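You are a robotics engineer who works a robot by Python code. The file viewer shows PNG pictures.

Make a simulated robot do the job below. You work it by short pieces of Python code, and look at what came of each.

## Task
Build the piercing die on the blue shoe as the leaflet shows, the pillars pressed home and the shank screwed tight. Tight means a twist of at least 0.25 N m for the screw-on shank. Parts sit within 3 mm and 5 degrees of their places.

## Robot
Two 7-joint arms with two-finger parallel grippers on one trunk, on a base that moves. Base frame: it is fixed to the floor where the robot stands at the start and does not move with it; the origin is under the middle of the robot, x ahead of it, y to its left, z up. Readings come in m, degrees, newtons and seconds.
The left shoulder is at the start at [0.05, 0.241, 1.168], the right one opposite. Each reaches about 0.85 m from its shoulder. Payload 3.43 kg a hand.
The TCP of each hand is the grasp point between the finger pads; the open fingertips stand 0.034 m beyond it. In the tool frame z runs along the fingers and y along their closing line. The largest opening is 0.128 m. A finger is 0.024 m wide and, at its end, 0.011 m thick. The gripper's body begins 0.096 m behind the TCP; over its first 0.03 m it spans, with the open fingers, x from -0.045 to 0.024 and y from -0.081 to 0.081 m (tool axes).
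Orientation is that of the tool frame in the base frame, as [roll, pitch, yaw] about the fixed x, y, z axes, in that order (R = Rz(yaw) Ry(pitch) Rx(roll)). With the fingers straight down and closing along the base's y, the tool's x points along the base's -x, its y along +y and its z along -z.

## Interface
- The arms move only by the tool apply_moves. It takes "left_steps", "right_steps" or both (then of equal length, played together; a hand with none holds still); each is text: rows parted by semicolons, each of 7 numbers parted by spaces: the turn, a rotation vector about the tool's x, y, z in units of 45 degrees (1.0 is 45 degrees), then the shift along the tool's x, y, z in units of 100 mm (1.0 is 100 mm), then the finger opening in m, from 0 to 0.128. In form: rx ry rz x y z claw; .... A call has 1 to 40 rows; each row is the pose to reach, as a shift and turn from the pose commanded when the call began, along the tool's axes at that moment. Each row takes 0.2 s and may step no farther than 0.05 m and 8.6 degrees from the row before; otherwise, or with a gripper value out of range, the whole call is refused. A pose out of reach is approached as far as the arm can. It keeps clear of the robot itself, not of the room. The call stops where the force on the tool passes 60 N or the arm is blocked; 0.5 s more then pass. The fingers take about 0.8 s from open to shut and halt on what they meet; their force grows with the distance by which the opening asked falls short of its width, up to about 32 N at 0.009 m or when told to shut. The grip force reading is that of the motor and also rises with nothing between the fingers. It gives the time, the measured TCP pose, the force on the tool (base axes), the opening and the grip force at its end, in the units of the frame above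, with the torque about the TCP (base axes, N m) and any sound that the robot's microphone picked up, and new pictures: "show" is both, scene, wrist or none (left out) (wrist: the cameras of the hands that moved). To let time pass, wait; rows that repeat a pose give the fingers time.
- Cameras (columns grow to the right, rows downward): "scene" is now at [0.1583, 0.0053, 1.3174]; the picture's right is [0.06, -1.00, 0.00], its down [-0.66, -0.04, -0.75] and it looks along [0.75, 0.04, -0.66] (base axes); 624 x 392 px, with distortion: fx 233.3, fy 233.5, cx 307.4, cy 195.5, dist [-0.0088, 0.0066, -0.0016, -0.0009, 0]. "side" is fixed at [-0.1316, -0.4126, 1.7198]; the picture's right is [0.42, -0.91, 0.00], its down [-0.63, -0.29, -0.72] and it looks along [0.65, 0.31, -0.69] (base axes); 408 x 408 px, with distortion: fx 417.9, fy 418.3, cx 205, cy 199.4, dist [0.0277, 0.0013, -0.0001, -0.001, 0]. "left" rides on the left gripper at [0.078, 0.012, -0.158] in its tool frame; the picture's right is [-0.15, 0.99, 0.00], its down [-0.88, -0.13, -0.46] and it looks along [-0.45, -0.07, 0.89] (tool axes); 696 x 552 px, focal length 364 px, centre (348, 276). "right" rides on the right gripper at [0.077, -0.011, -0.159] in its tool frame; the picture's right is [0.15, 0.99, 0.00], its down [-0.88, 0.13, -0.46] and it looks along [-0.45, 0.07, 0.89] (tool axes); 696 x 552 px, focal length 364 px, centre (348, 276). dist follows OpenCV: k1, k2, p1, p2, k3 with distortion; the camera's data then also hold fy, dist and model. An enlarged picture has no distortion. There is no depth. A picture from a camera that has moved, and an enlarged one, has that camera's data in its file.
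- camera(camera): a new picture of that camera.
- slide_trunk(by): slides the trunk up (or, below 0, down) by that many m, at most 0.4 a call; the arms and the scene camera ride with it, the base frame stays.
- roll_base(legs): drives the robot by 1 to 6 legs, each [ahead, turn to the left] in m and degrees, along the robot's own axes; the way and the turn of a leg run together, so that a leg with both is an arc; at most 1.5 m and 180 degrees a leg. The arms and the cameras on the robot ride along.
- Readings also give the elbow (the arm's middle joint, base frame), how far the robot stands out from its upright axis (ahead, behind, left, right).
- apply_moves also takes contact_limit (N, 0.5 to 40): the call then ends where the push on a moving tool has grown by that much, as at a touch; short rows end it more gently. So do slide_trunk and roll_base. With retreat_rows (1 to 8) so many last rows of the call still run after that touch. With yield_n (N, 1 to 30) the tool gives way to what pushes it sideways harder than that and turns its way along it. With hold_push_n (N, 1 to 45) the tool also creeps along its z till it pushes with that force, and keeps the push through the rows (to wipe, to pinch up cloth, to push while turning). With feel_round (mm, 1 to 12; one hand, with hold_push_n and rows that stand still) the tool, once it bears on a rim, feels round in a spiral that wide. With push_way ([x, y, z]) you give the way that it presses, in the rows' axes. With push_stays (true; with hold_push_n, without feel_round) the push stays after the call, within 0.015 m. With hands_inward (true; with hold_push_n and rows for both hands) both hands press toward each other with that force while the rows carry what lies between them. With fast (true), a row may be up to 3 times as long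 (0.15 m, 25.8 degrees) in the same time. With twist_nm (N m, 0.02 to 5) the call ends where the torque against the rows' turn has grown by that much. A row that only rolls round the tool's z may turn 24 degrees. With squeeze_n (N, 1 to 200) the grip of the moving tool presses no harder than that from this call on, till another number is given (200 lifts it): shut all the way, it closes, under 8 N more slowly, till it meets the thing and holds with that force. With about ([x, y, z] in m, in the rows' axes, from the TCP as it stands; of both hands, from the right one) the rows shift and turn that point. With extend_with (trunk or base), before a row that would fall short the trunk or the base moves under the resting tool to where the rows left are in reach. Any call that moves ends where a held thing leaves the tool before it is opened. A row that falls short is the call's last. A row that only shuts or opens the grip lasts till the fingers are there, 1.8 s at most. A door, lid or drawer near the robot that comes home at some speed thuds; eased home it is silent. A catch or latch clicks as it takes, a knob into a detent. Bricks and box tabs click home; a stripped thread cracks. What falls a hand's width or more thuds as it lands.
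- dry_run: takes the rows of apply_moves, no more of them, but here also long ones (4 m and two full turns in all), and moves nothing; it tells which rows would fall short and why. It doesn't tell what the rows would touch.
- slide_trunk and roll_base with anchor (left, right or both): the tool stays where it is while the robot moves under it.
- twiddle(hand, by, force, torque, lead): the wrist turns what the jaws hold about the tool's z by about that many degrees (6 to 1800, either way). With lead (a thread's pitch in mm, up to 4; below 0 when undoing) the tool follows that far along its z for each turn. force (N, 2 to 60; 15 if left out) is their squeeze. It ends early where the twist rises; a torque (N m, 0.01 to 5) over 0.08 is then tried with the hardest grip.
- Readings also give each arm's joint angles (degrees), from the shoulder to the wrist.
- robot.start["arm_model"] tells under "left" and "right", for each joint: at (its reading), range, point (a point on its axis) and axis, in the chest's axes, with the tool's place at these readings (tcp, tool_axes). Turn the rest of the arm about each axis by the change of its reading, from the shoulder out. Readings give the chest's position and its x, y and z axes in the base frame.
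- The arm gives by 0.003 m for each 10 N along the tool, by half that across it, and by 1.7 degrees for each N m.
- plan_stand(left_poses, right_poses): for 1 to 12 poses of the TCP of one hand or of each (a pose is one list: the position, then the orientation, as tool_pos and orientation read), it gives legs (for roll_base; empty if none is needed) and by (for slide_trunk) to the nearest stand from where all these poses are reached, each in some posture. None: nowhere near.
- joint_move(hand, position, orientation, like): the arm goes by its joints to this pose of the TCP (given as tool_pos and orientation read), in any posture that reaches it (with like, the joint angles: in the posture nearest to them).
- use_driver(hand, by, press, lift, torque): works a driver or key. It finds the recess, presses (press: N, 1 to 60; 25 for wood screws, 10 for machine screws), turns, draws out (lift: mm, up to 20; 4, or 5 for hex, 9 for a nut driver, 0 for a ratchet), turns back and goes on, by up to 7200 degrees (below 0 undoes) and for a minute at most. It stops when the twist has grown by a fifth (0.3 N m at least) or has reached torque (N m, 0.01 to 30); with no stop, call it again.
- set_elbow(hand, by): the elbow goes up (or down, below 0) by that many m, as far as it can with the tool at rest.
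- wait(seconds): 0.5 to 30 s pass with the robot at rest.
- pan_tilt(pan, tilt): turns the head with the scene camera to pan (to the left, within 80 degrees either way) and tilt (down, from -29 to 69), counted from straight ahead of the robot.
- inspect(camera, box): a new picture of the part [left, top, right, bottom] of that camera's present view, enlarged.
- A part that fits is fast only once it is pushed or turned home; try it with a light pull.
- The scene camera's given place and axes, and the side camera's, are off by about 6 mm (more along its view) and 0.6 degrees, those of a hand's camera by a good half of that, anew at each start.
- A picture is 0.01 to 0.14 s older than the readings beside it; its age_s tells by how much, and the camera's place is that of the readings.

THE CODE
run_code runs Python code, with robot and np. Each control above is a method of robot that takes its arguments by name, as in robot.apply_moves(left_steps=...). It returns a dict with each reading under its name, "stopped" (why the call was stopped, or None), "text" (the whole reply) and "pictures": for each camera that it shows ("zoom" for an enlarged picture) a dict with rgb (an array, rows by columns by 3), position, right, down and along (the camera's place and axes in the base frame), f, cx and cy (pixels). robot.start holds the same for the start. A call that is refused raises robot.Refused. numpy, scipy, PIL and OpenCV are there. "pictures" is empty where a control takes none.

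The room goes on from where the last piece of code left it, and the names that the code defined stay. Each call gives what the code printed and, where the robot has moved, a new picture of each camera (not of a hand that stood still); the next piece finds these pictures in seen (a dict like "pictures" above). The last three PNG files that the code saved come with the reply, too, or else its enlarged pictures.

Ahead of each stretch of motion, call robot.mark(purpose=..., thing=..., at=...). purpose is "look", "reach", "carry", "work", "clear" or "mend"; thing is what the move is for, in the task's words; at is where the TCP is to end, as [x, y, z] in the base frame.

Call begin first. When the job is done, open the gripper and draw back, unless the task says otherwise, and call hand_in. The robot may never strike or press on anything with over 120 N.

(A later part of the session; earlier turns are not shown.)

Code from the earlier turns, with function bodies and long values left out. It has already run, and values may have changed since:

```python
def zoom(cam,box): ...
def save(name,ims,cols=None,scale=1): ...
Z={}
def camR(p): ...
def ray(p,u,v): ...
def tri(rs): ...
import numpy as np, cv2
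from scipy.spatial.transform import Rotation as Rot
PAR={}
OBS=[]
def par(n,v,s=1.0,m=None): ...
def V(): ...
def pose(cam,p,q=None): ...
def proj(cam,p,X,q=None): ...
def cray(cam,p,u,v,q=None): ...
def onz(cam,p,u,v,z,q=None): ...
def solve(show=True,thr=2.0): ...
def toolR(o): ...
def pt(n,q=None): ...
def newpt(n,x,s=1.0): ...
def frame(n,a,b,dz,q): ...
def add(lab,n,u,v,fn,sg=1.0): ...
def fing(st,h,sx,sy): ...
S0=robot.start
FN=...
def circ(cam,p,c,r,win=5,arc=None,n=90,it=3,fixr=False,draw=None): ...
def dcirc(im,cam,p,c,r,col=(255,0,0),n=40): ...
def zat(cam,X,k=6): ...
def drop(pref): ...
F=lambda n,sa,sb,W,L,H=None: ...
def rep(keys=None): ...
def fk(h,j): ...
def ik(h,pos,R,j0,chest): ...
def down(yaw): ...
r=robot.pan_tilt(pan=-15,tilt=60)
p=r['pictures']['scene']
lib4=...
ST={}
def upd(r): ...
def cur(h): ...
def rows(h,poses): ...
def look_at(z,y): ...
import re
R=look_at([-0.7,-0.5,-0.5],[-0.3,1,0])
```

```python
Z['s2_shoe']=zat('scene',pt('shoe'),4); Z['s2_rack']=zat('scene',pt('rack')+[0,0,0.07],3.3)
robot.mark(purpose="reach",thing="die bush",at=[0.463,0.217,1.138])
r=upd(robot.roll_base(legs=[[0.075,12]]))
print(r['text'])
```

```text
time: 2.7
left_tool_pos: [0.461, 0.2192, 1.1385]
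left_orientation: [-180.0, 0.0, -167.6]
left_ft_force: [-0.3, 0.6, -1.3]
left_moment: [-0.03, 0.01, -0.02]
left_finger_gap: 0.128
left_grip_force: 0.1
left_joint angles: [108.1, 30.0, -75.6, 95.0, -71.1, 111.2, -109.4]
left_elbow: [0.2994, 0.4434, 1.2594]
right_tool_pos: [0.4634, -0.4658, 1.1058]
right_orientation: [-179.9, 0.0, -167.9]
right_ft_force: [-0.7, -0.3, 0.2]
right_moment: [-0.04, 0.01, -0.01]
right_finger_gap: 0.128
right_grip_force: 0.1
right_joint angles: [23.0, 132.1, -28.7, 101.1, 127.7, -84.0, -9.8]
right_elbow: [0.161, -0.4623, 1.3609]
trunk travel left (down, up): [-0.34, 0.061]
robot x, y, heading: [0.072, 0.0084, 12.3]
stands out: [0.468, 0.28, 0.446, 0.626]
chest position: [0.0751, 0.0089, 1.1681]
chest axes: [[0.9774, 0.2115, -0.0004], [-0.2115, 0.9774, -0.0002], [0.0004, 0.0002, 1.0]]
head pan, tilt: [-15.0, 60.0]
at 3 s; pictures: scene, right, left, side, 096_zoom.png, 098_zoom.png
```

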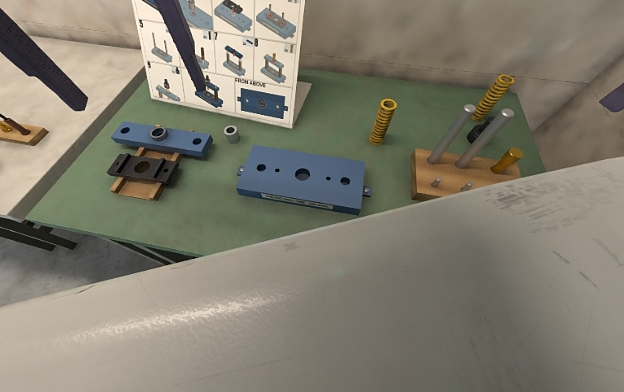

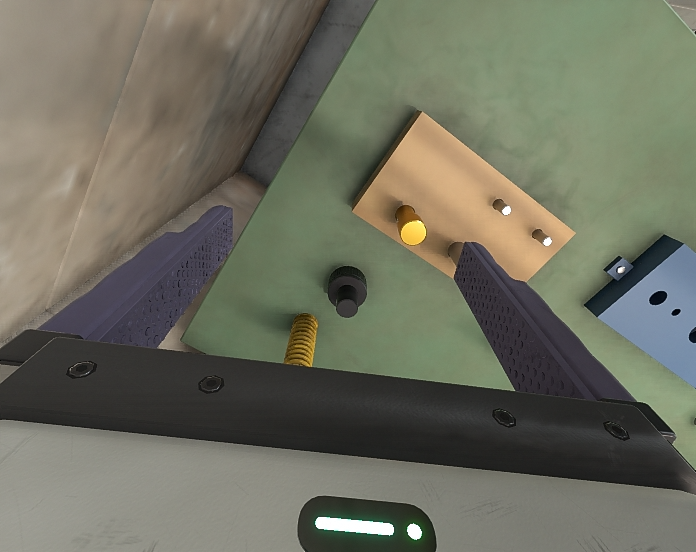

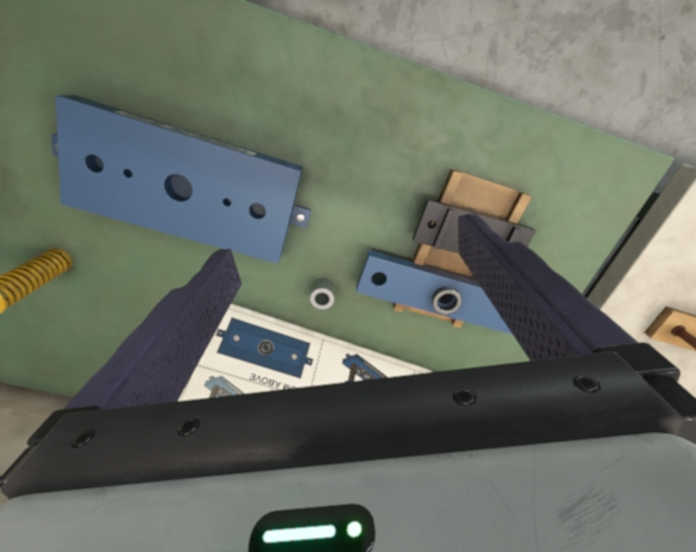

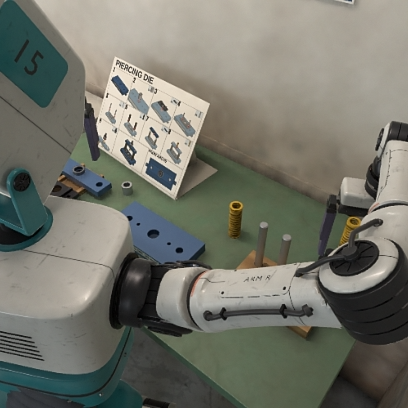

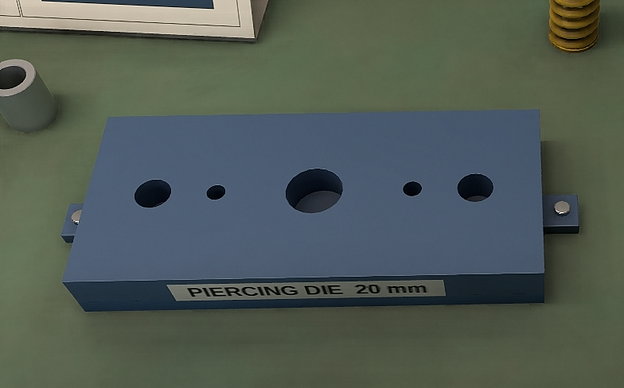

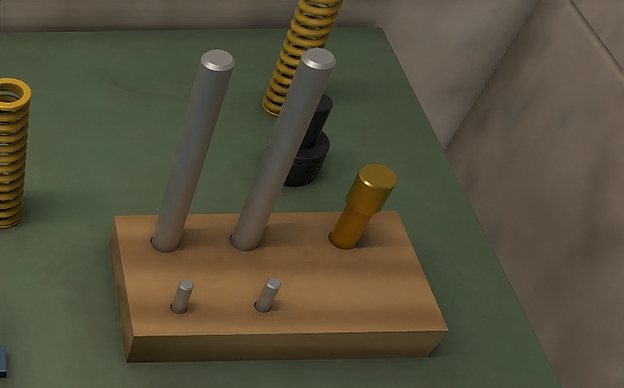

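```python
lib5=r'''
def pose(cam,p,q=None):
    q=q or V()
    if '_R' not in p: p['_R']=camR(p)
    R=p['_R']
    t=np.array([q[cam+'_t0'],q[cam+'_t1'],q[cam+'_t2']]); w=np.array([q[cam+'_w0'],q[cam+'_w1'],q[cam+'_w2']])
    s=p.get('_st')
    if s and s+'t0' in q:
        t=t+[q[s+'t0'],q[s+'t1'],q[s+'t2']]; w=w+[q[s+'w0'],q[s+'w1'],q[s+'w2']]
    return p['position']+R@t, R@cv2.Rodrigues(w)[0]
def station(cam):
    if cam=='side': return None
    s='~%s%.1f'%(cam,ST['time'])
    if s+'t0' not in PAR:
        for i in range(3): par(s+'t%d'%i,0,0.0003); par(s+'w%d'%i,0,0.0008)
    return s
RAD={'hPL':.0101,'hPR':.0101,'hDL':.0051,'hDR':.0051,'hC':.0161,'bush':.0101,'plC':.0165,'plR':.0055,'plL':.0055,'topL':.0104,'topR':.0104,'topC':.0133,'spr1':.01125,'spr2':.01125,'pil1':.008,'pil2':.008,'punch':.0115,'dow1':.0039,'dow2':.0039}
def meas(cam,keys,addit=True,win=8,name='a.png',sg=0.7):
    ims=[]; out={}
    for k in keys:
        c=FN[k](V()); p=robot.camera(camera=cam)['pictures'][cam]
        d=np.linalg.norm(c-p['position']); kk=min(6,p['rgb'].shape[0]/(4.5*RAD[k]*p['f']/d))
        p=zat(cam,c,kk); im=p['rgb'].copy()
        try: o=circ(cam,p,c,RAD[k],win,draw=im)
        except Exception as e: print(k,'fail',e); continue
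        print(cam,k,((o[0]-c)*1000).round(2)[:2],o[1:]); out[k]=(o,p)
        uv=proj(cam,p,o[0])
        if addit and o[2]<0.25 and o[3]>55 and abs(o[1]-RAD[k])<0.0005:
            p['_st']=station(cam); OBS.append((k+'@%.1f'%ST['time'],cam,p,uv,FN[k],sg))
        elif addit: print('  not used')
        s=int(max(60,2*RAD[k]*p['f']/d)); pad=cv2.copyMakeBorder(im,s,s,s,s,0); u,v=np.clip(uv,0,[im.shape[1],im.shape[0]]).astype(int)
        ims.append(cv2.resize(pad[v:v+2*s,u:u+2*s],(240,240),interpolation=cv2.INTER_AREA))
    if ims and name: save(name,ims,min(5,len(ims)))
    return out
'''
exec(lib5)
meas('left',['hPL','hDL','hC','hDR','hPR','bush','plR','topR','topC'])
meas('right',['hPR','hDR','punch','dow1','dow2'],name='b.png')
meas('scene',['hPL','hDL','hC','hDR','hPR','bush','plC','plR','topL','topR','topC','spr1','spr2','pil1','pil2','punch','dow1'],name='c.png',win=5);
```

```text
left hPL [ 0.97 -0.3 ] (0.01024, 0.05, 90)
left hDL [ 1.   -0.38] (0.00524, 0.0, 90)
left hC [ 1.01 -0.32] (0.0162, 0.05, 90)
left hDR [ 1.06 -0.35] (0.00523, 0.04, 90)
left hPR [ 1.05 -0.42] (0.01022, 0.05, 90)
left bush [0.23 0.04] (0.01019, 0.09, 90)
left plR [ 0.31 -0.67] (0.00555, 0.05, 90)
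left topR [ 0.36 -0.49] (0.01041, 0.05, 90)
left topC [ 0.17 -0.48] (0.01334, 0.13, 90)
right hPR [1.61 2.96] (0.01033, 0.03, 57)
right hDR [1.88 3.21] (0.00533, 0.04, 90)
right punch [0.2 1.3] (0.01224, 0.14, 60)
  not used
right dow1 [1.18 1.15] (0.00402, 0.04, 90)
right dow2 [0.59 1.22] (0.00403, 0.04, 90)
scene hPL [ 0.57 -0.35] (0.01024, 0.09, 90)
scene hDL [ 0.48 -0.4 ] (0.00527, 0.09, 90)
scene hC [ 0.4 -0.3] (0.0162, 0.08, 90)
scene hDR [ 0.31 -0.16] (0.00528, 0.01, 90)
scene hPR [ 0.31 -0.2 ] (0.01025, 0.08, 90)
scene bush [-0.01 -0.27] (0.01014, 0.12, 90)
scene plC [ 0.63 -0.27] (0.0165, 0.11, 90)
scene plR [ 0.66 -0.41] (0.00529, 0.09, 90)
scene topL [ 0.68 -0.12] (0.01039, 0.11, 90)
scene topR [ 0.54 -0.33] (0.01045, 0.09, 90)
scene topC [ 0.79 -0.16] (0.01329, 0.12, 90)
scene spr1 [ 0.2  -0.33] (0.0112, 0.1, 90)
scene spr2 [ 0.52 -0.48] (0.01101, 0.15, 88)
scene pil1 [ 1.11 -1.79] (0.008, 0.08, 85)
scene pil2 [ 0.97 -1.8 ] (0.00801, 0.07, 86)
scene punch [ 1.03 -1.45] (0.01281, 0.11, 90)
  not used
scene dow1 [-0.15 -0.05] (0.00494, 0.1, 87)
  not used
at 3 s; pictures: a.png, b.png, c.png
```

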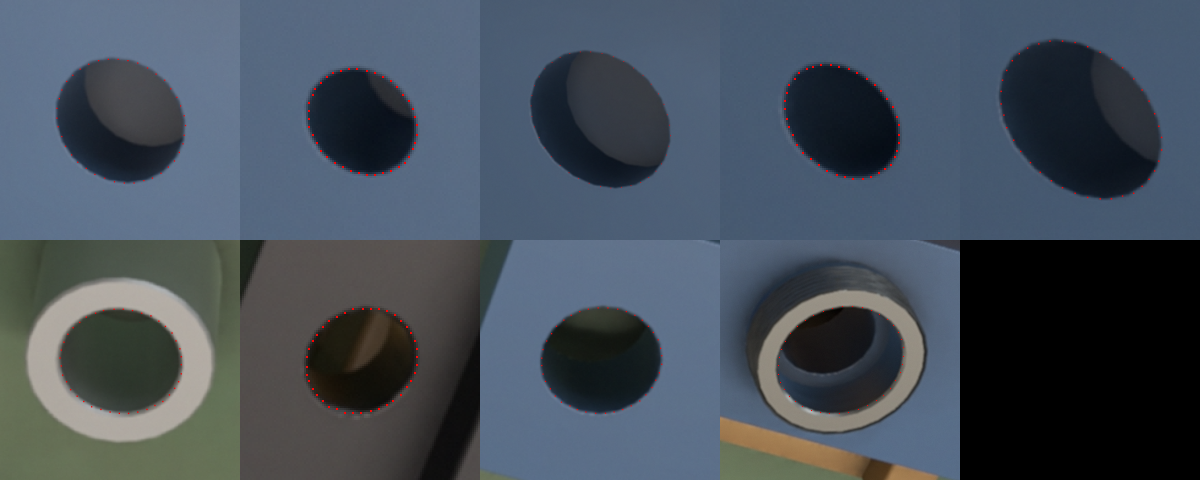

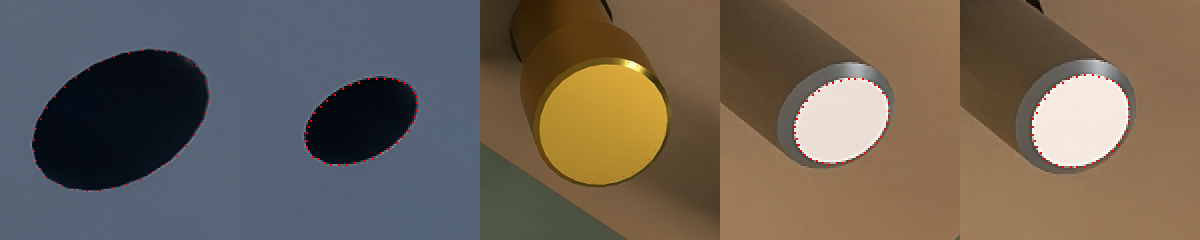

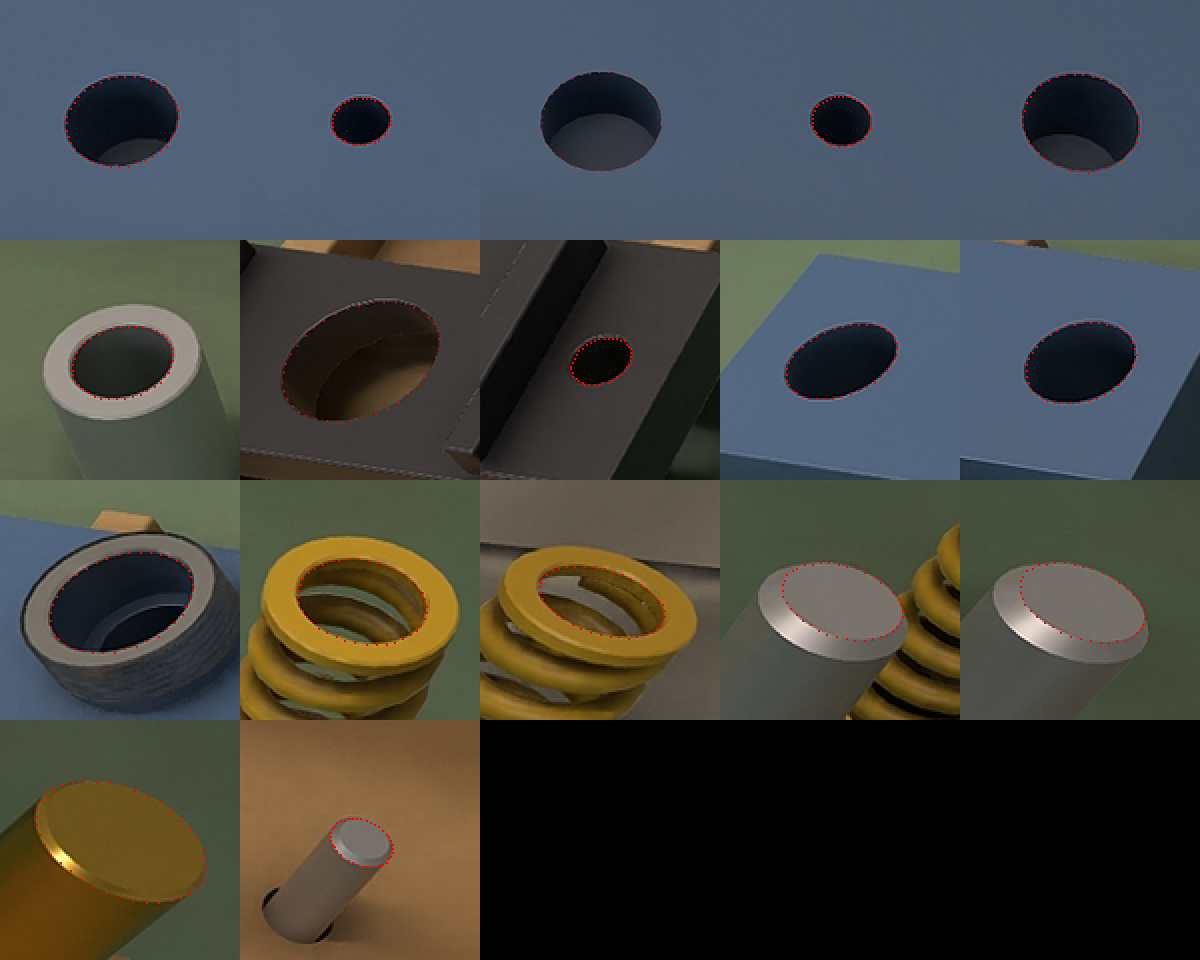

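```python
import time
t_=ST['time']; ST['time']=0.0
new=[]
for lab,cam,p,uv,fn,sg in OBS:
    k=lab.split('@')[0]
    if lab.split('@')[1] in Z:
        if k!='f' or cam in('scene',): p['_st']=station(cam)
        if k in('pil1','pil2','punch','dow1','dow2'): sg=3.0
        if k in ('hPL','hPR','hDL','hDR','hC'):
            c=onz(cam,p,*uv,pt('shoe')[2]); o=circ(cam,p,c,RAD[k],4); uv=proj(cam,p,o[0]); sg=0.5
    new.append((lab,cam,p,uv,fn,sg))
OBS[:]=new; ST['time']=t_
RAD.update(punch=.012,hPL=.0102,hPR=.0102,hDL=.0052,hDR=.0052,hC=.0162,dow1=.004,dow2=.004)
meas('right',['punch'],name=None)
t0=time.time(); sd=solve(thr=2.5); print(time.time()-t0); rep()
p=zat('left',pt('shoe'),6); im=p['rgb'].copy()
for dz in (0.016,0.018,0.020): print(dz,(circ('left',p,pt('shoe')-[0,0,dz],.0162,8,arc=(-70,25),fixr=True,draw=im)[0]-pt('shoe'))*1000)
c=FN['hPL'](V());p2=zat('left',c,6); im2=p2['rgb'].copy()
for dz in (0.02,0.022,0.024): print(dz,(circ('left',p2,c-[0,0,dz],.0102,8,arc=(-70,15),fixr=True,draw=im2)[0]-c)*1000)
Z['r_sh']=zat('right',[0.597,-0.418,0.89],5)
save('a.png',[im,im2,Z['r_sh']])
```

```text
right punch [0.3  1.59] (0.01253, 0.11, 84)
  not used
cost 57.23487812987834 163
7.5126354694366455
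scene_t0 -6.5 (0.5) | scene_w0 -7.5 (1.9) | scene_t1 7.4 (0.7) | scene_w1 -6.4 (1.1) | scene_t2 -5.5 (0.7) | scene_w2 -1.5 (0.9) | side_t0 0.0 (1.4) | side_w0 3.8 (1.7) | side_t1 -0.7 (1.6) | side_w1 4.2 (1.4) | side_t2 4.5 (0.8) | side_w2 4.1 (1.0) | left_t0 1.4 (0.3) | left_w0 3.1 (2.0) | left_t1 -1.9 (0.5) | left_w1 -3.3 (1.2) | left_t2 -2.7 (0.7) | left_w2 3.7 (0.9) | right_t0 1.3 (0.4) | right_w0 6.8 (2.4) | right_t1 1.6 (0.6) | right_w1 -4.3 (1.4) | right_t2 1.1 (0.8) | right_w2 -1.3 (1.1) | fw 11.8 (0.1) | fg 0.9 (0.2) | ft 34.0 (0.5) | shoe_x 490.7 (0.6) | shoe_y 26.3 (0.3) | shoe_z 879.0 (0.8) | shoe_a -237.5 (1.0) | sP 92.0 (0.1) | sD 56.0 (0.1) | sL 129.7 (0.2) | sW 59.8 (0.1) | sH 28.0 (1000.0) | rL 109.8 (0.1) | rW 59.8 (0.2) | rH 30.0 (1000.0) | rack_x 466.3 (0.6) | rack_y -328.1 (0.3) | rack_z 878.9 (0.8) | rack_a -237.9 (1.5) | tab 849.9 (0.8) | bush_x 627.0 (0.8) | bush_y 195.9 (0.4) | bush_z 880.5 (1.0) | pil1_x 513.4 (1.3) | pil1_y -262.1 (1.1) | pil1_z 1023.2 (1.3) | pil2_x 499.2 (1.3) | pil2_y -320.2 (1.3) | pil2_z 1023.2 (1.3) | dow1_x 449.9 (0.5) | dow1_y -246.5 (0.5) | dow1_z 903.0 (1.0) | dow2_x 435.6 (0.5) | dow2_y -304.8 (0.4) | dow2_z 903.0 (1.0) | punch_x 481.6 (1.3) | punch_y -393.7 (0.9) | punch_z 934.8 (1.5) | spr2_x 676.4 (1.1) | spr2_y -448.9 (0.7) | spr2_z 958.2 (1.1) | pl_x 527.9 (0.6) | pl_y 379.4 (0.5) | pl_z 877.4 (0.9) | pl_a -209.1 (1.7) | pL 69.5 (0.2) | pW 26.8 (0.1) | pH 11.0 (0.3) | tp_x 611.8 (0.7) | tp_y 356.9 (0.5) | tp_z 885.3 (0.9) | tp_a -238.3 (1.4) | tL 113.8 (0.2) | tW 26.7 (0.2) | tH 19.1 (0.4) | tC 11.5 (0.3) | spr1_x 606.2 (0.8) | spr1_y -162.0 (0.3) | spr1_z 958.3 (1.0) | ~left2.7t0 0.1 (0.3) | ~left2.7w0 0.3 (0.7) | ~left2.7t1 -0.1 (0.3) | ~left2.7w1 0.1 (0.6) | ~left2.7t2 -0.3 (0.3) | ~left2.7w2 0.7 (0.7) | ~right2.7t0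 -0.1 (0.3) | ~right2.7w0 1.0 (0.9) | ~right2.7t1 -0.3 (0.3) | ~right2.7w1 -0.6 (0.7) | ~right2.7t2 0.1 (0.3) | ~right2.7w2 -0.9 (0.9) | ~scene2.7t0 -0.0 (0.3) | ~scene2.7w0 -0.2 (0.7) | ~scene2.7t1 0.0 (0.3) | ~scene2.7w1 -0.3 (0.6) | ~scene2.7t2 -0.1 (0.3) | ~scene2.7w2 -0.2 (0.6) | ~scene0.0t0 -0.0 (0.3) | ~scene0.0w0 0.1 (0.7) | ~scene0.0t1 0.0 (0.3) | ~scene0.0w1 0.2 (0.6) | ~scene0.0t2 0.0 (0.3) | ~scene0.0w2 0.2 (0.6) | ~left0.0t0 0.1 (0.3) | ~left0.0w0 -0.1 (0.7) | ~left0.0t1 0.1 (0.3) | ~left0.0w1 -0.0 (0.7) | ~left0.0t2 0.1 (0.3) | ~left0.0w2 -0.3 (0.6) | ~right0.0t0 0.1 (0.3) | ~right0.0w0 -0.6 (0.8) | ~right0.0t1 0.2 (0.3) | ~right0.0w1 0.4 (0.7) | ~right0.0t2 -0.0 (0.3) | ~right0.0w2 0.8 (0.8) | 
0.016 [ -0.5881   1.4429 -16.    ]
0.018 [ -0.0164   0.5274 -18.    ]
0.02 [  0.5658  -0.3529 -20.    ]
0.02 [  0.5852  -0.3341 -20.    ]
0.022 [  1.2371  -0.8143 -22.    ]
0.024 [  1.8922  -1.2896 -24.    ]
at 3 s; pictures: none, as the robot has not moved
```

```python
lib6=r'''
from scipy.spatial.transform import Slerp
GC={'left':0.128,'right':0.128}
def path(h,pts,R1=None,g=None,blend=0.04,step=0.04,span=(0,1),gspan=(0,0.7),n=None,dstep=7.5):
    p0,R0=cur(h); R1=R0 if R1 is None else R1; g0=GC[h]; g=g0 if g is None else g
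    P=[p0]+[np.array(p,float) for p in pts]; D=[P[0]]
    for i in range(1,len(P)-1):
        a,b=P[i-1]-P[i],P[i+1]-P[i]; la,lb=np.linalg.norm(a),np.linalg.norm(b)
        bl=blend[i-1] if np.ndim(blend) else blend
        A=P[i]+a/la*min(bl,la*(0.5 if i>1 else 1)); B=P[i]+b/lb*min(bl,lb*(0.5 if i<len(P)-2 else 1))
        for t in np.linspace(0,1,15): D.append((1-t)**2*A+2*t*(1-t)*P[i]+t*t*B)
    D.append(P[-1]); D=np.array(D); s=np.r_[0,np.cumsum(np.linalg.norm(np.diff(D,axis=0),axis=1)+1e-9)]; Lg=s[-1]; s/=Lg
    sl=Slerp([0,1],Rot.from_matrix([R0,R1])); ang=np.degrees(Rot.from_matrix(R0.T@R1).magnitude())
    ss=np.linspace(0,1,801); fr=lambda x,sp:np.clip((x-sp[0])/(sp[1]-sp[0]),0,1)
    c=np.r_[0,np.cumsum(np.maximum(np.diff(ss)*Lg/step,np.diff(fr(ss,span))*ang/dstep))]
    N=n or (int(np.ceil(c[-1]))+(2 if c[-1]>1.5 else 1 if c[-1]>0.4 else 0))
    w=np.ones(N)
    if N>=4: w[0]=w[-1]=0.35; w[1]=w[-2]=0.75
    elif N==3: w[0]=w[-1]=0.6
    u=np.interp(np.cumsum(w)/w.sum()*c[-1],c,ss)
    return [(np.array([np.interp(x,s,D[:,k]) for k in range(3)]),sl(fr(x,span)).as_matrix(),g0+(g-g0)*fr(x,gspan)) for x in u]
def brief(r,hs):
    print('t',r['time'],'stopped:',r['stopped'])
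    for h in hs: print(' ',h,r[h+'_tool_pos'],r[h+'_orientation'],'F',r[h+'_ft_force'],'M',r[h+'_moment'],'gap',r[h+'_finger_gap'],'grip',r[h+'_grip_force'],'j',r[h+'_joint angles'],'el',r[h+'_elbow'])
    for l in r['text'].split('\n'):
        if not l.startswith(('time','left_','right_','trunk travel','robot x','stands out','chest','head pan')): print('  >',l)
def mv(left=None,right=None,**kw):
    a={}
    for h,ps in (('left',left),('right',right)):
        if ps: a[h+'_steps']=rows(h,ps)
    r=upd(robot.apply_moves(**a,**kw))
    for h,ps in (('left',left),('right',right)):
        if ps: GC[h]=ps[-1][2]
    brief(r,[k[:-6] for k in a]); return r
def dry(left=None,right=None):
    a={h+'_steps':rows(h,ps) for h,ps in (('left',left),('right',right)) if ps}
    t=robot.dry_run(**a)['text']; print('dry:',t); return 'short' not in t
def still(h,g=None,n=1):
    p,R=cur(h); return [(p,R,GC[h] if g is None else g)]*n
def mark(pu,th,at): robot.mark(purpose=pu,thing=th,at=[round(float(x),4) for x in at])
'''
exec(lib6)
b=pt('bush'); T=[b[0],b[1],0.935]
ps=path('left',[[b[0]-0.01,b[1],1.0],T],down(0),0.052,blend=0.06,span=(0,0.8))
if dry(left=ps):
    mark('reach','die bush',[b[0],b[1],0.9055]); mv(left=ps)
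    meas('left',['bush','hPL','hDL','hC','topR'],win=12)
```

```text
dry: every row is in reach
t 4.9 stopped: None
  left [0.628, 0.195, 0.935] [-179.9, 0.0, -179.9] F [-0.4, 0.8, 0.9] M [0.0, -0.04, 0.0] gap 0.0519 grip 0.0 j [92.7, 8.6, -95.2, 55.0, -85.0, 87.6, -146.0] el [0.3685, 0.3487, 1.1796]
  > left joints allow a turn about the tool's z of: [20.0, -320.0]
left bush [ 0.83 -0.47] (0.01032, 0.1, 90)
left hPL [ 1.19 -0.49] (0.01029, 0.04, 90)
left hDL [ 1.2  -0.54] (0.00528, 0.03, 90)
left hC [-1.48 -0.41] (0.01787, 0.12, 15)
  not used
left topR [ 1.06 -0.77] (0.01051, 0.05, 90)
at 5 s; pictures: scene, left, side, a.png
```

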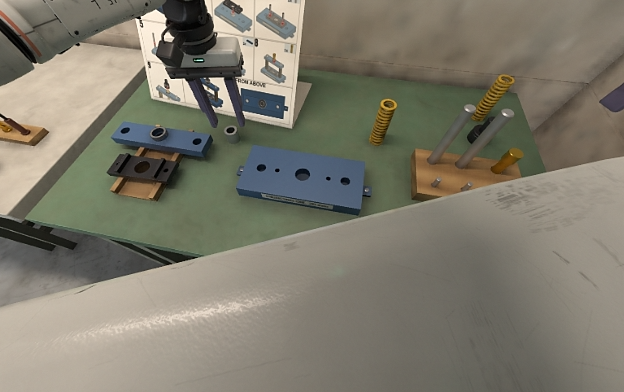

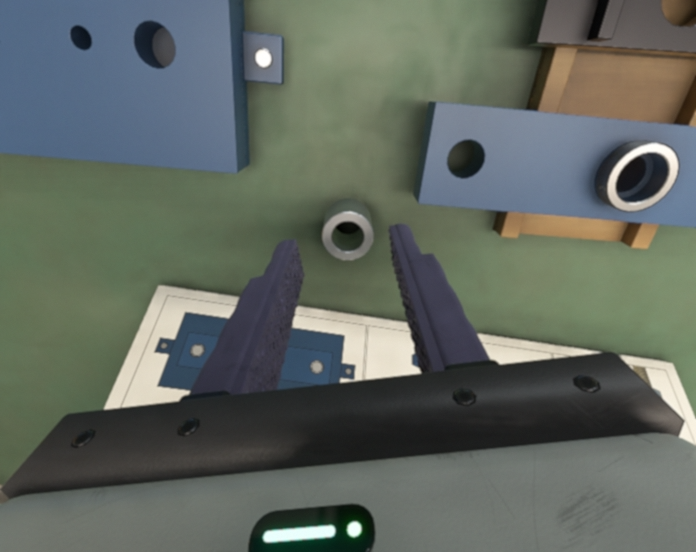

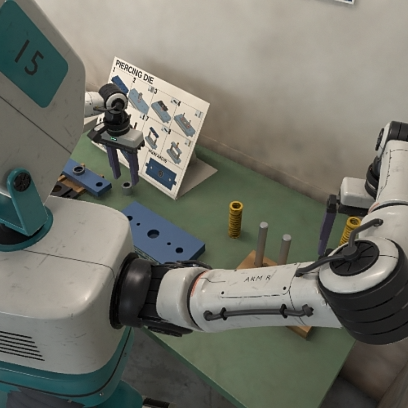

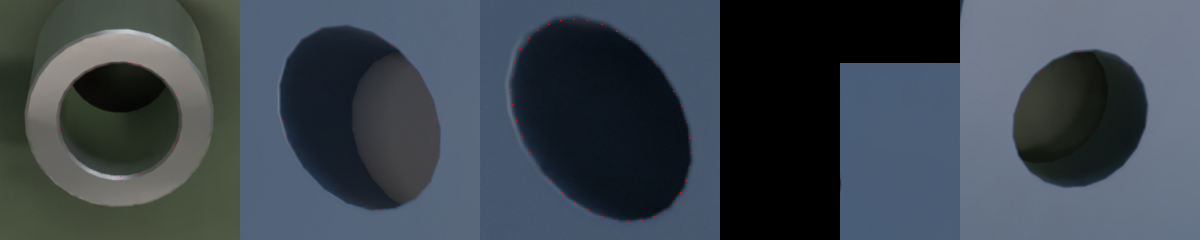

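```python
for k in PAR:
    if k[0]=='~' and k[-2]=='t': PAR[k][2]=0.0006
lib5=lib5.replace("par(s+'t%d'%i,0,0.0003)","par(s+'t%d'%i,0,0.0006)"); _R=dict(RAD); exec(lib5); RAD.update(_R)
meas('left',['topC'],name=None,win=12)
sd=solve(thr=2.5); rep(['left','shoe','bush','tab','~left'])
def local(cam,X):
    "world point -> where the present (noisy) readings would place it"
    p=dict(robot.camera(camera=cam)['pictures'][cam]); o0,R0=pose(cam,p); p['_st']='~%s%.1f'%(cam,ST['time']); o1,R1=pose(cam,p)
    return o0+R0@R1.T@(np.array(X)-o1)
b=local('left',pt('bush')); print(b)
T=[b[0],b[1],b[2]-0.009+0.034]
ps=path('left',[T],down(0),0.042,step=0.015); ps+=[(ps[-1][0],ps[-1][1],0.0)]
mv(left=ps)
o=meas('left',['bush'],addit=False,win=12)
print(o['bush'][0][0]-cur('left')[0])
```

```text
left topC [ 1.2  -0.79] (0.01375, 0.02, 78)
cost 59.19906297949199 168
left_t0 1.4 (0.3) | left_w0 1.9 (1.9) | left_t1 -2.1 (0.5) | left_w1 -3.5 (1.1) | left_t2 -2.7 (0.8) | left_w2 3.9 (0.8) | shoe_x 491.0 (0.5) | shoe_y 26.2 (0.3) | shoe_z 879.0 (0.8) | shoe_a -237.8 (1.0) | tab 849.9 (0.8) | bush_x 627.2 (0.6) | bush_y 196.0 (0.4) | bush_z 880.7 (1.0) | ~left2.7t0 0.2 (0.4) | ~left2.7w0 0.1 (0.7) | ~left2.7t1 -0.1 (0.4) | ~left2.7w1 0.1 (0.7) | ~left2.7t2 -0.4 (0.4) | ~left2.7w2 0.6 (0.6) | ~left0.0t0 0.2 (0.4) | ~left0.0w0 0.0 (0.7) | ~left0.0t1 0.1 (0.4) | ~left0.0w1 -0.1 (0.7) | ~left0.0t2 0.2 (0.4) | ~left0.0w2 -0.3 (0.6) | ~left4.9t0 0.5 (0.4) | ~left4.9w0 0.0 (0.8) | ~left4.9t1 -0.6 (0.5) | ~left4.9w1 0.2 (0.7) | ~left4.9t2 -0.7 (0.4) | ~left4.9w2 0.1 (0.6) | 
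[0.628  0.1954 0.8803]
t 7.0 stopped: None
  left [0.6272, 0.1958, 0.9048] [-179.9, 0.0, -179.9] F [0.7, -0.7, -0.8] M [-0.03, -0.03, 0.01] gap 0.0306 grip 31.7 j [90.0, 8.7, -96.2, 55.2, -86.4, 84.9, -146.0] el [0.3671, 0.3483, 1.1661]
  > left joints allow a turn about the tool's z of: [20.0, -320.0]
left bush [ 0.5  -0.42] (0.01039, 0.1, 88)
[ 0.0005 -0.0002 -0.0241]
at 7 s; pictures: scene, left, side, a.png
```

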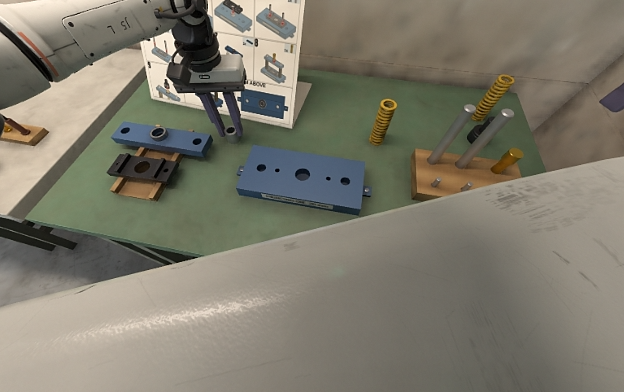

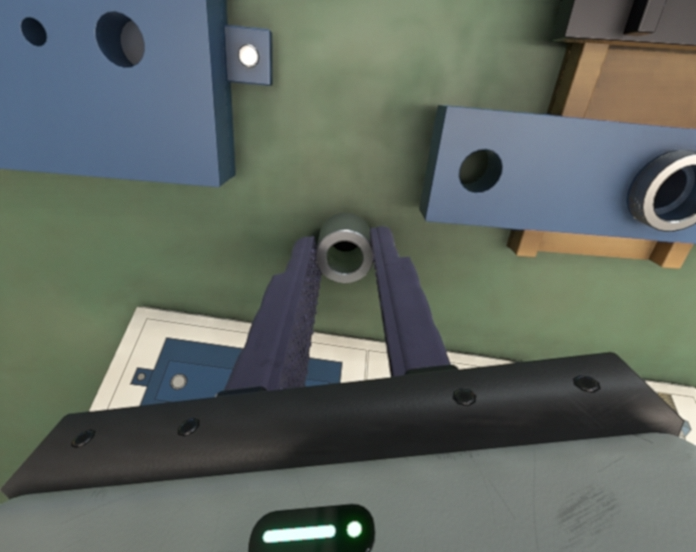

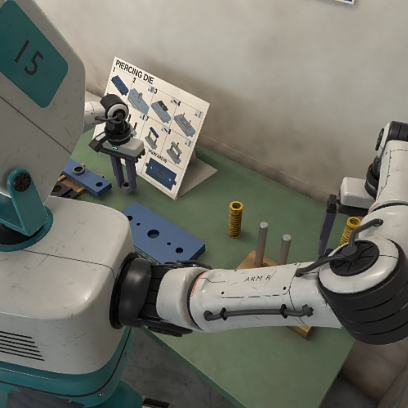

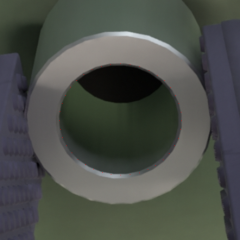

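```python
s=pt('shoe'); p0=cur('left')[0]
T=[s[0]-0.0005,s[1]+0.0002,0.9395]
mark('carry','die bush',[T[0],T[1],0.9145])
mv(left=path('left',[[p0[0],p0[1],0.97],[T[0],T[1],0.97],T],down(0),blend=[0.045,0.025]))
o=meas('left',['hPL','hDL','hDR','hPR'],win=12)
p=zat('left',s+[0,0,0.015],5); im=p['rgb'].copy(); t=cur('left')[0]
print('bush top',circ('left',p,t+[0.0005,-0.0002,-0.0243],.0103,10,draw=im))
print('hole',circ('left',p,s,.0162,8,arc=(110,250),fixr=True,draw=im))
print('mid holes',np.mean([v[0][0] for v in o.values()],0))
dcirc(im,'left',p,t+[0.0005,-0.0002,-0.0553],.016,(0,255,0),80)
save('b.png',[im,zat('scene',s+[0,0,0.015],6)])
```

```text
t 9.4 stopped: None
  left [0.4902, 0.0273, 0.9396] [179.8, 0.0, 179.5] F [0.0, 0.8, -0.9] M [0.0, -0.02, 0.0] gap 0.0306 grip 31.6 j [95.3, 0.7, -95.0, 85.3, -84.3, 85.7, -108.7] el [0.3792, 0.3022, 1.1947]
  > left joints allow a turn about the tool's z of: [60.0, -290.0]
left hPL [-0.2  -1.14] (0.01022, 0.03, 90)
left hDL [-0.15 -0.95] (0.00525, 0.03, 90)
left hDR [-0.1  -0.44] (0.00523, 0.03, 90)
left hPR [-0.12 -0.25] (0.01021, 0.03, 90)
bush top (array([0.4892, 0.0266, 0.9153]), 0.00996, 0.1, 64)
hole (array([0.4906, 0.026 , 0.879 ]), 0.0162, 0.03, 90)
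mid holes [0.4909 0.0256 0.879 ]
at 9 s; pictures: scene, left, side, a.png, b.png
```

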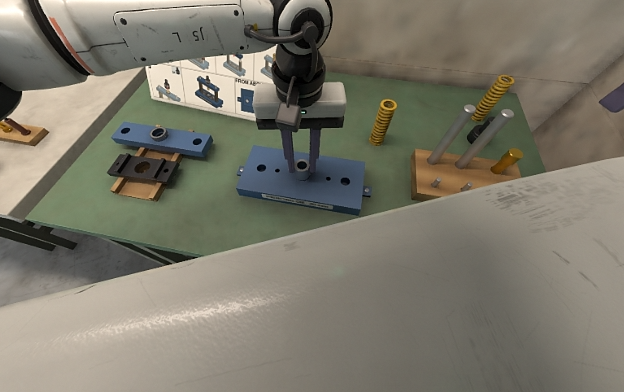

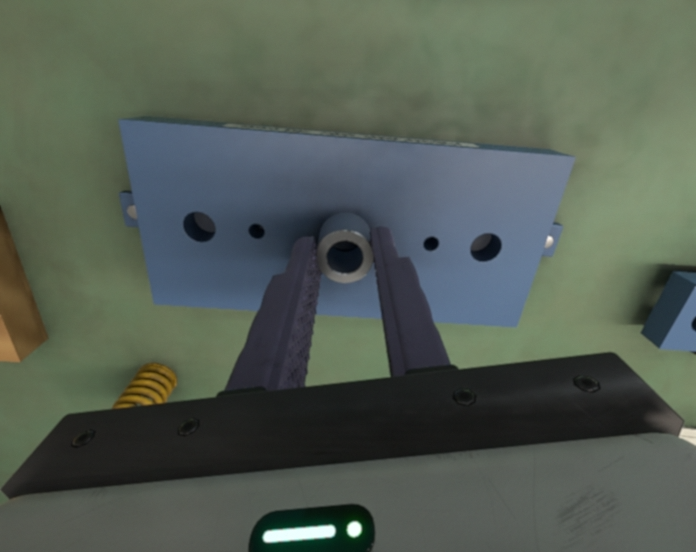

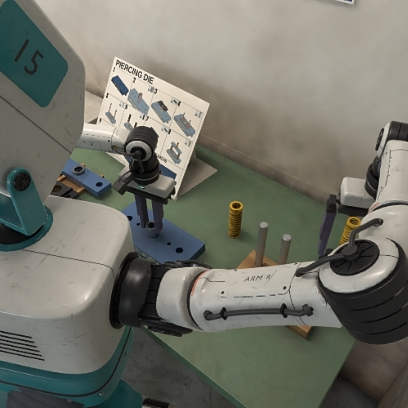

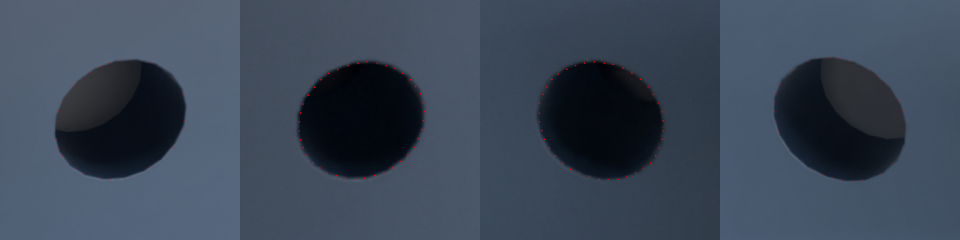

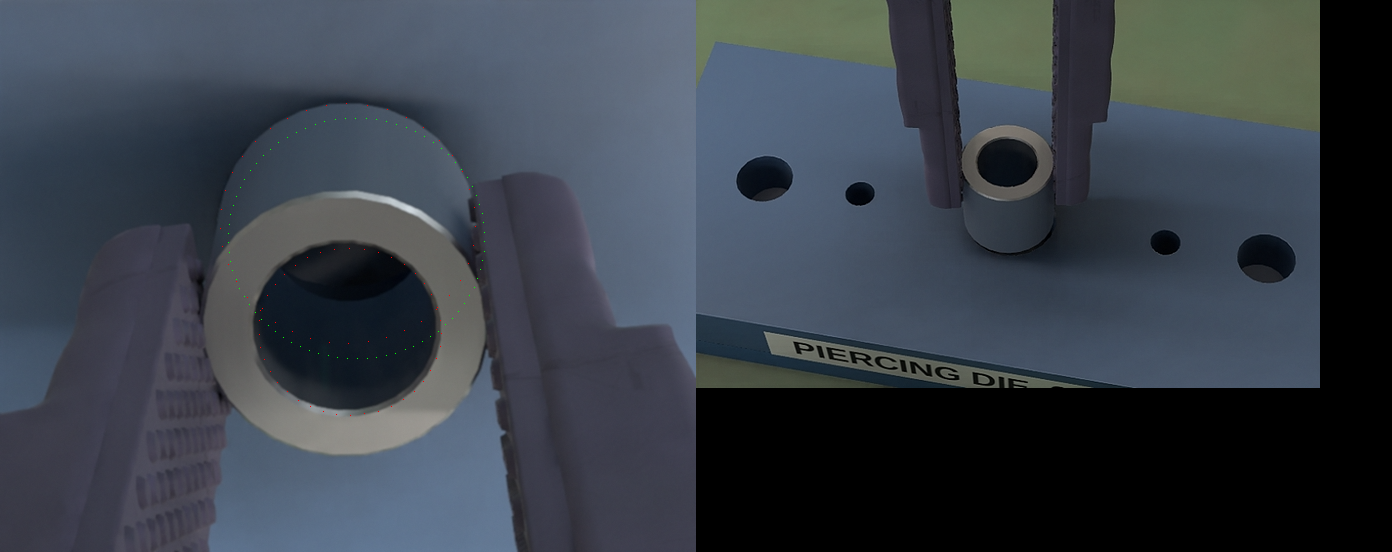

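```python
for st,pp in ((S0,S0['pictures']['left']),(ST,seen['left'])):
    R=toolR(st['left_orientation']); print(R.T@(pp['position']-st['left_tool_pos']),Rot.from_matrix(R.T@camR(pp)).as_euler('xyz',degrees=True))
sd=solve(thr=2.5); rep(['left','shoe','bush','tab','~left'])
s=pt('shoe'); im=p['rgb'].copy()
for z in (0.9143,0.9153,0.9163):
    print('outer',circ('left',p,[0.4895,0.0266,z],.0158,10,draw=im), 'inner', circ('left',p,[0.4895,0.0266,z],.0102,10,draw=im))
for z in (0.883,0.8845,0.886): print('bottom',circ('left',p,[0.4892,0.0266,z],.016,10,arc=(110,250),fixr=True))
print('hole',local('left',s))
ps_=zat('scene',s+[0,0,0.015],6); im2=ps_['rgb'].copy()
o2=meas('scene',['hPL','hDL','hDR','hPR'],name=None,addit=False)
for z in (0.9143,0.9153,0.9163): print('scene top',circ('scene',ps_,[0.4895,0.0266,z],.0102,6,draw=im2))
save('b.png',[im,im2])
```

```text
[ 0.0787  0.0122 -0.1591] [-27.0029   0.0808  98.4125]
[ 0.0785  0.0112 -0.1562] [-27.0191   0.009   98.4741]
cost 61.100476776435215 172
left_t0 1.4 (0.3) | left_w0 1.8 (1.8) | left_t1 -2.1 (0.5) | left_w1 -3.4 (1.1) | left_t2 -3.0 (0.8) | left_w2 3.8 (0.8) | shoe_x 491.0 (0.5) | shoe_y 26.2 (0.2) | shoe_z 878.9 (0.8) | shoe_a -238.0 (0.9) | tab 849.9 (0.8) | bush_x 627.2 (0.6) | bush_y 196.0 (0.3) | bush_z 880.7 (0.9) | ~left2.7t0 0.1 (0.4) | ~left2.7w0 0.1 (0.7) | ~left2.7t1 -0.1 (0.4) | ~left2.7w1 0.1 (0.7) | ~left2.7t2 -0.2 (0.4) | ~left2.7w2 0.8 (0.5) | ~left0.0t0 0.2 (0.4) | ~left0.0w0 0.0 (0.7) | ~left0.0t1 0.1 (0.4) | ~left0.0w1 -0.2 (0.7) | ~left0.0t2 0.3 (0.4) | ~left0.0w2 -0.2 (0.5) | ~left4.9t0 0.5 (0.4) | ~left4.9w0 0.0 (0.8) | ~left4.9t1 -0.6 (0.4) | ~left4.9w1 0.1 (0.7) | ~left4.9t2 -0.5 (0.4) | ~left4.9w2 0.1 (0.6) | ~left9.4t0 0.6 (0.3) | ~left9.4w0 -0.0 (0.8) | ~left9.4t1 0.1 (0.3) | ~left9.4w1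 0.3 (0.8) | ~left9.4t2 -0.8 (0.4) | ~left9.4w2 -0.3 (0.6) | 
outer (array([0.4889, 0.0263, 0.9143]), 0.01576, 0.08, 81) inner (array([0.4891, 0.0264, 0.9143]), 0.01028, 0.09, 87)
outer (array([0.4885, 0.0263, 0.9153]), 0.01567, 0.09, 80) inner (array([0.4886, 0.0265, 0.9153]), 0.01022, 0.09, 87)
outer (array([0.4884, 0.0263, 0.9163]), 0.01526, 0.04, 73) inner (array([0.4882, 0.0266, 0.9163]), 0.01016, 0.1, 87)
bottom (array([0.4892, 0.0263, 0.883 ]), 0.016, 0.03, 90)
bottom (array([0.4887, 0.0264, 0.8845]), 0.016, 0.03, 90)
bottom (array([0.4883, 0.0265, 0.886 ]), 0.016, 0.06, 90)
hole [0.4911 0.0255 0.8782]
scene hPL [ 0.17 -0.18] (0.01025, 0.09, 90)
scene hDL [ 0.16 -0.23] (0.00528, 0.09, 90)
scene hDR [ 0.12 -0.18] (0.00528, 0.08, 90)
scene hPR [ 0.11 -0.15] (0.01024, 0.05, 90)
scene top (array([0.4893, 0.0266, 0.9143]), 0.01023, 0.1, 90)
scene top (array([0.4885, 0.0266, 0.9153]), 0.0102, 0.1, 90)
scene top (array([0.4878, 0.0266, 0.9163]), 0.01018, 0.1, 90)
at 9 s; pictures: b.png
```

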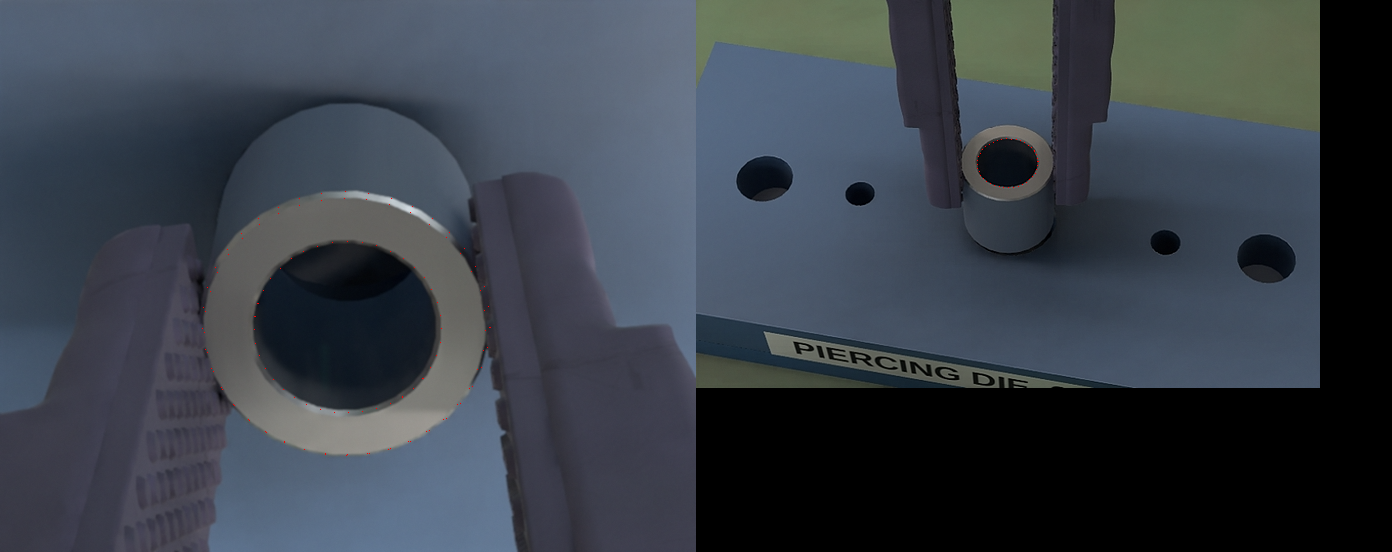

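```python
for t,tp,o in (('2.7',[0.461,0.2192,1.1385],[-180,0,-167.6]),('4.9',[0.628,0.195,0.935],[-179.9,0,-179.9]),('9.4',ST['left_tool_pos'],ST['left_orientation'])):
    for lab,cam,pp,*_ in OBS:
        if lab.endswith('@'+t) and cam=='left': print(t,pp['position'],toolR(o).T@(pp['position']-tp)); break
for t,tp,o in (('r_a',S0['right_tool_pos'],S0['right_orientation']),('2.7',[0.4634, -0.4658, 1.1058],[-179.9, 0.0, -167.9])):
    for lab,cam,pp,*_ in OBS:
        if lab.endswith('@'+t) and cam=='right': print(t,pp['position'],toolR(o).T@(pp['position']-tp)); break
for i in range(2):
    c=robot.camera(camera='right'); pp=c['pictures']['right']; print(pp['position'],ST['right_tool_pos'],toolR(ST['right_orientation']).T@(pp['position']-ST['right_tool_pos']))
print(c.keys(),c['text'])
print(ST['chest position'],ST['chest axes'])
for h in ('left','right'):
    t,R,_=fk(h,ST[h+'_joint angles']); print(np.array(ST['chest axes']).T@t+ST['chest position'],ST[h+'_tool_pos'])
```

```text
2.7 [0.3826 0.2142 1.296 ] [ 0.0776  0.012  -0.1575]
4.9 [0.551  0.2061 1.0917] [ 0.077   0.011  -0.1567]
9.4 [0.4118 0.0386 1.0958] [ 0.0785  0.0112 -0.1562]
r_a [ 0.2018 -0.5574  1.2634] [ 0.0778 -0.012  -0.1587]
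2.7 [ 0.389  -0.4929  1.2636] [ 0.0784 -0.0112 -0.1578]
[ 0.3893 -0.4929  1.2636] [0.4637, -0.4657, 1.1058] [ 0.0782 -0.0113 -0.1579]
[ 0.3893 -0.4929  1.2636] [0.4637, -0.4657, 1.1058] [ 0.0782 -0.0113 -0.1579]
dict_keys(['stopped', 'text', 'taken', 'pictures']) taken
[0.0752, 0.0088, 1.1686] [[0.9773, 0.2119, -0.0001], [-0.2119, 0.9773, 0.0], [0.0001, 0.0, 1.0]]
[0.4901 0.0272 0.9381] [0.4902, 0.0273, 0.9396]
[ 0.4646 -0.4644  1.1047] [0.4637, -0.4657, 1.1058]
at 9 s; pictures: none, as the robot has not moved
```

```python
def lower(h,d,dzs,R=None):
    p,R0=cur(h); R=R0 if R is None else R
    return [(p+[d[0],d[1],-z],R,GC[h]) for z in dzs]
r=mv(left=lower('left',[0.00225,-0.0008],[0.001,0.003,0.005,0.007,0.009,0.012,0.016,0.020,0.023,0.025,0.0265,0.028]),contact_limit=6)
```

```text
t 10.6 stopped: stopped in row 5 (left hand): the held thing left the tool; the commanded pose is now the measured one
  left [0.4917, 0.0256, 0.9319] [179.8, 0.0, 179.5] F [0.1, -0.4, 0.4] M [0.05, 0.02, -0.03] gap 0.0 grip 24.9 j [94.7, 0.4, -95.6, 84.6, -84.9, 85.1, -109.0] el [0.3785, 0.301, 1.1913]
  > left joints allow a turn about the tool's z of: [60.0, -290.0]
  > stopped in row 5 (left hand): the held thing left the tool; the commanded pose is now the measured one
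at 11 s; pictures: scene, left, side
```

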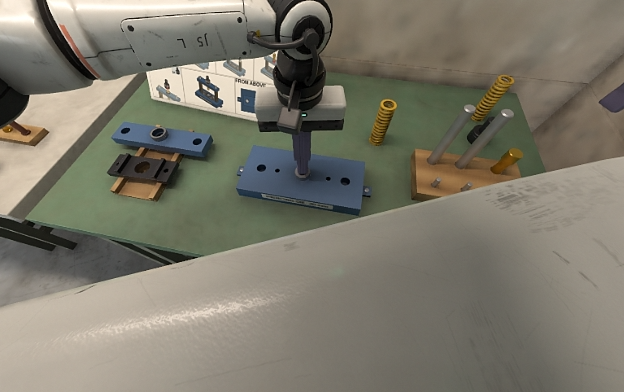

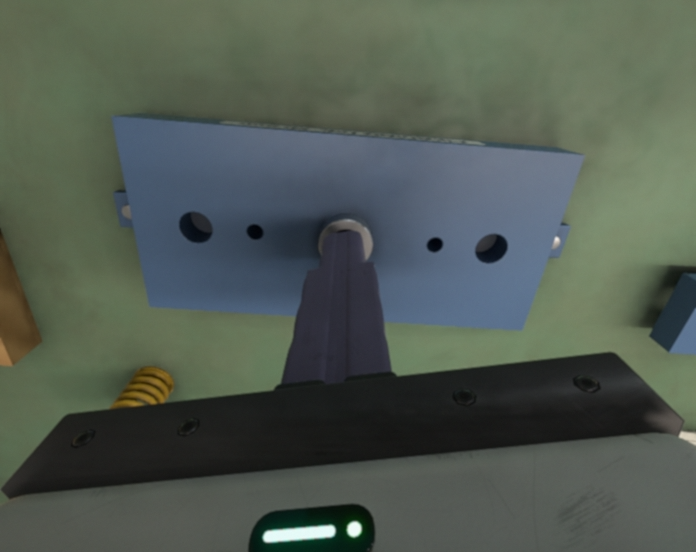

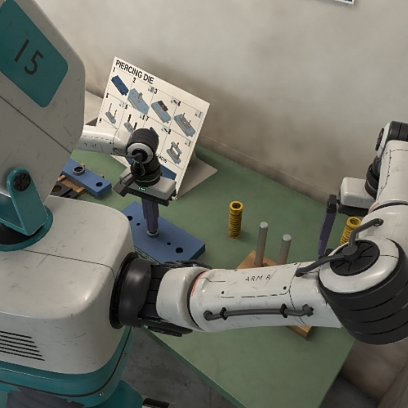

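```python
print(r['text'])
s=pt('shoe')
A=[zat(c,s+[0,0,0.012],6) for c in ('left','scene','side')]; ims=[a['rgb'].copy() for a in A]
for c,a,im in zip(('left','scene','side'),A,ims):
    dcirc(im,c,a,s+[0,0,0.011],.016,(0,255,0),40); dcirc(im,c,a,s,.0162,(255,0,0),40)
save('a.png',ims[:2]); save('b.png',ims[2:],scale=2)
```

```text
time: 10.6
left_tool_pos: [0.4917, 0.0256, 0.9319]
left_orientation: [179.8, 0.0, 179.5]
left_ft_force: [0.1, -0.4, 0.4]
left_moment: [0.05, 0.02, -0.03]
left_finger_gap: 0.0
left_grip_force: 24.9
left_joint angles: [94.7, 0.4, -95.6, 84.6, -84.9, 85.1, -109.0]
left_elbow: [0.3785, 0.301, 1.1913]
right_tool_pos: [0.4636, -0.4658, 1.1058]
right_orientation: [-179.9, 0.1, -167.9]
right_ft_force: [0.4, 0.1, 0.2]
right_moment: [0.01, -0.01, 0.03]
right_finger_gap: 0.128
right_grip_force: 0.1
right_joint angles: [23.0, 132.1, -28.7, 101.2, 127.7, -83.9, -9.8]
right_elbow: [0.161, -0.4623, 1.3609]
left joints allow a turn about the tool's z of: [60.0, -290.0]
trunk travel left (down, up): [-0.34, 0.061]
robot x, y, heading: [0.0724, 0.0084, 12.3]
stands out: [0.459, 0.28, 0.293, 0.626]
chest position: [0.0751, 0.0087, 1.1686]
chest axes: [[0.9773, 0.2119, 0.0], [-0.2119, 0.9773, 0.0], [0.0, 0.0, 1.0]]
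head pan, tilt: [-15.0, 60.0]
stopped in row 5 (left hand): the held thing left the tool; the commanded pose is now the measured one
at 11 s; pictures: a.png, b.png
```

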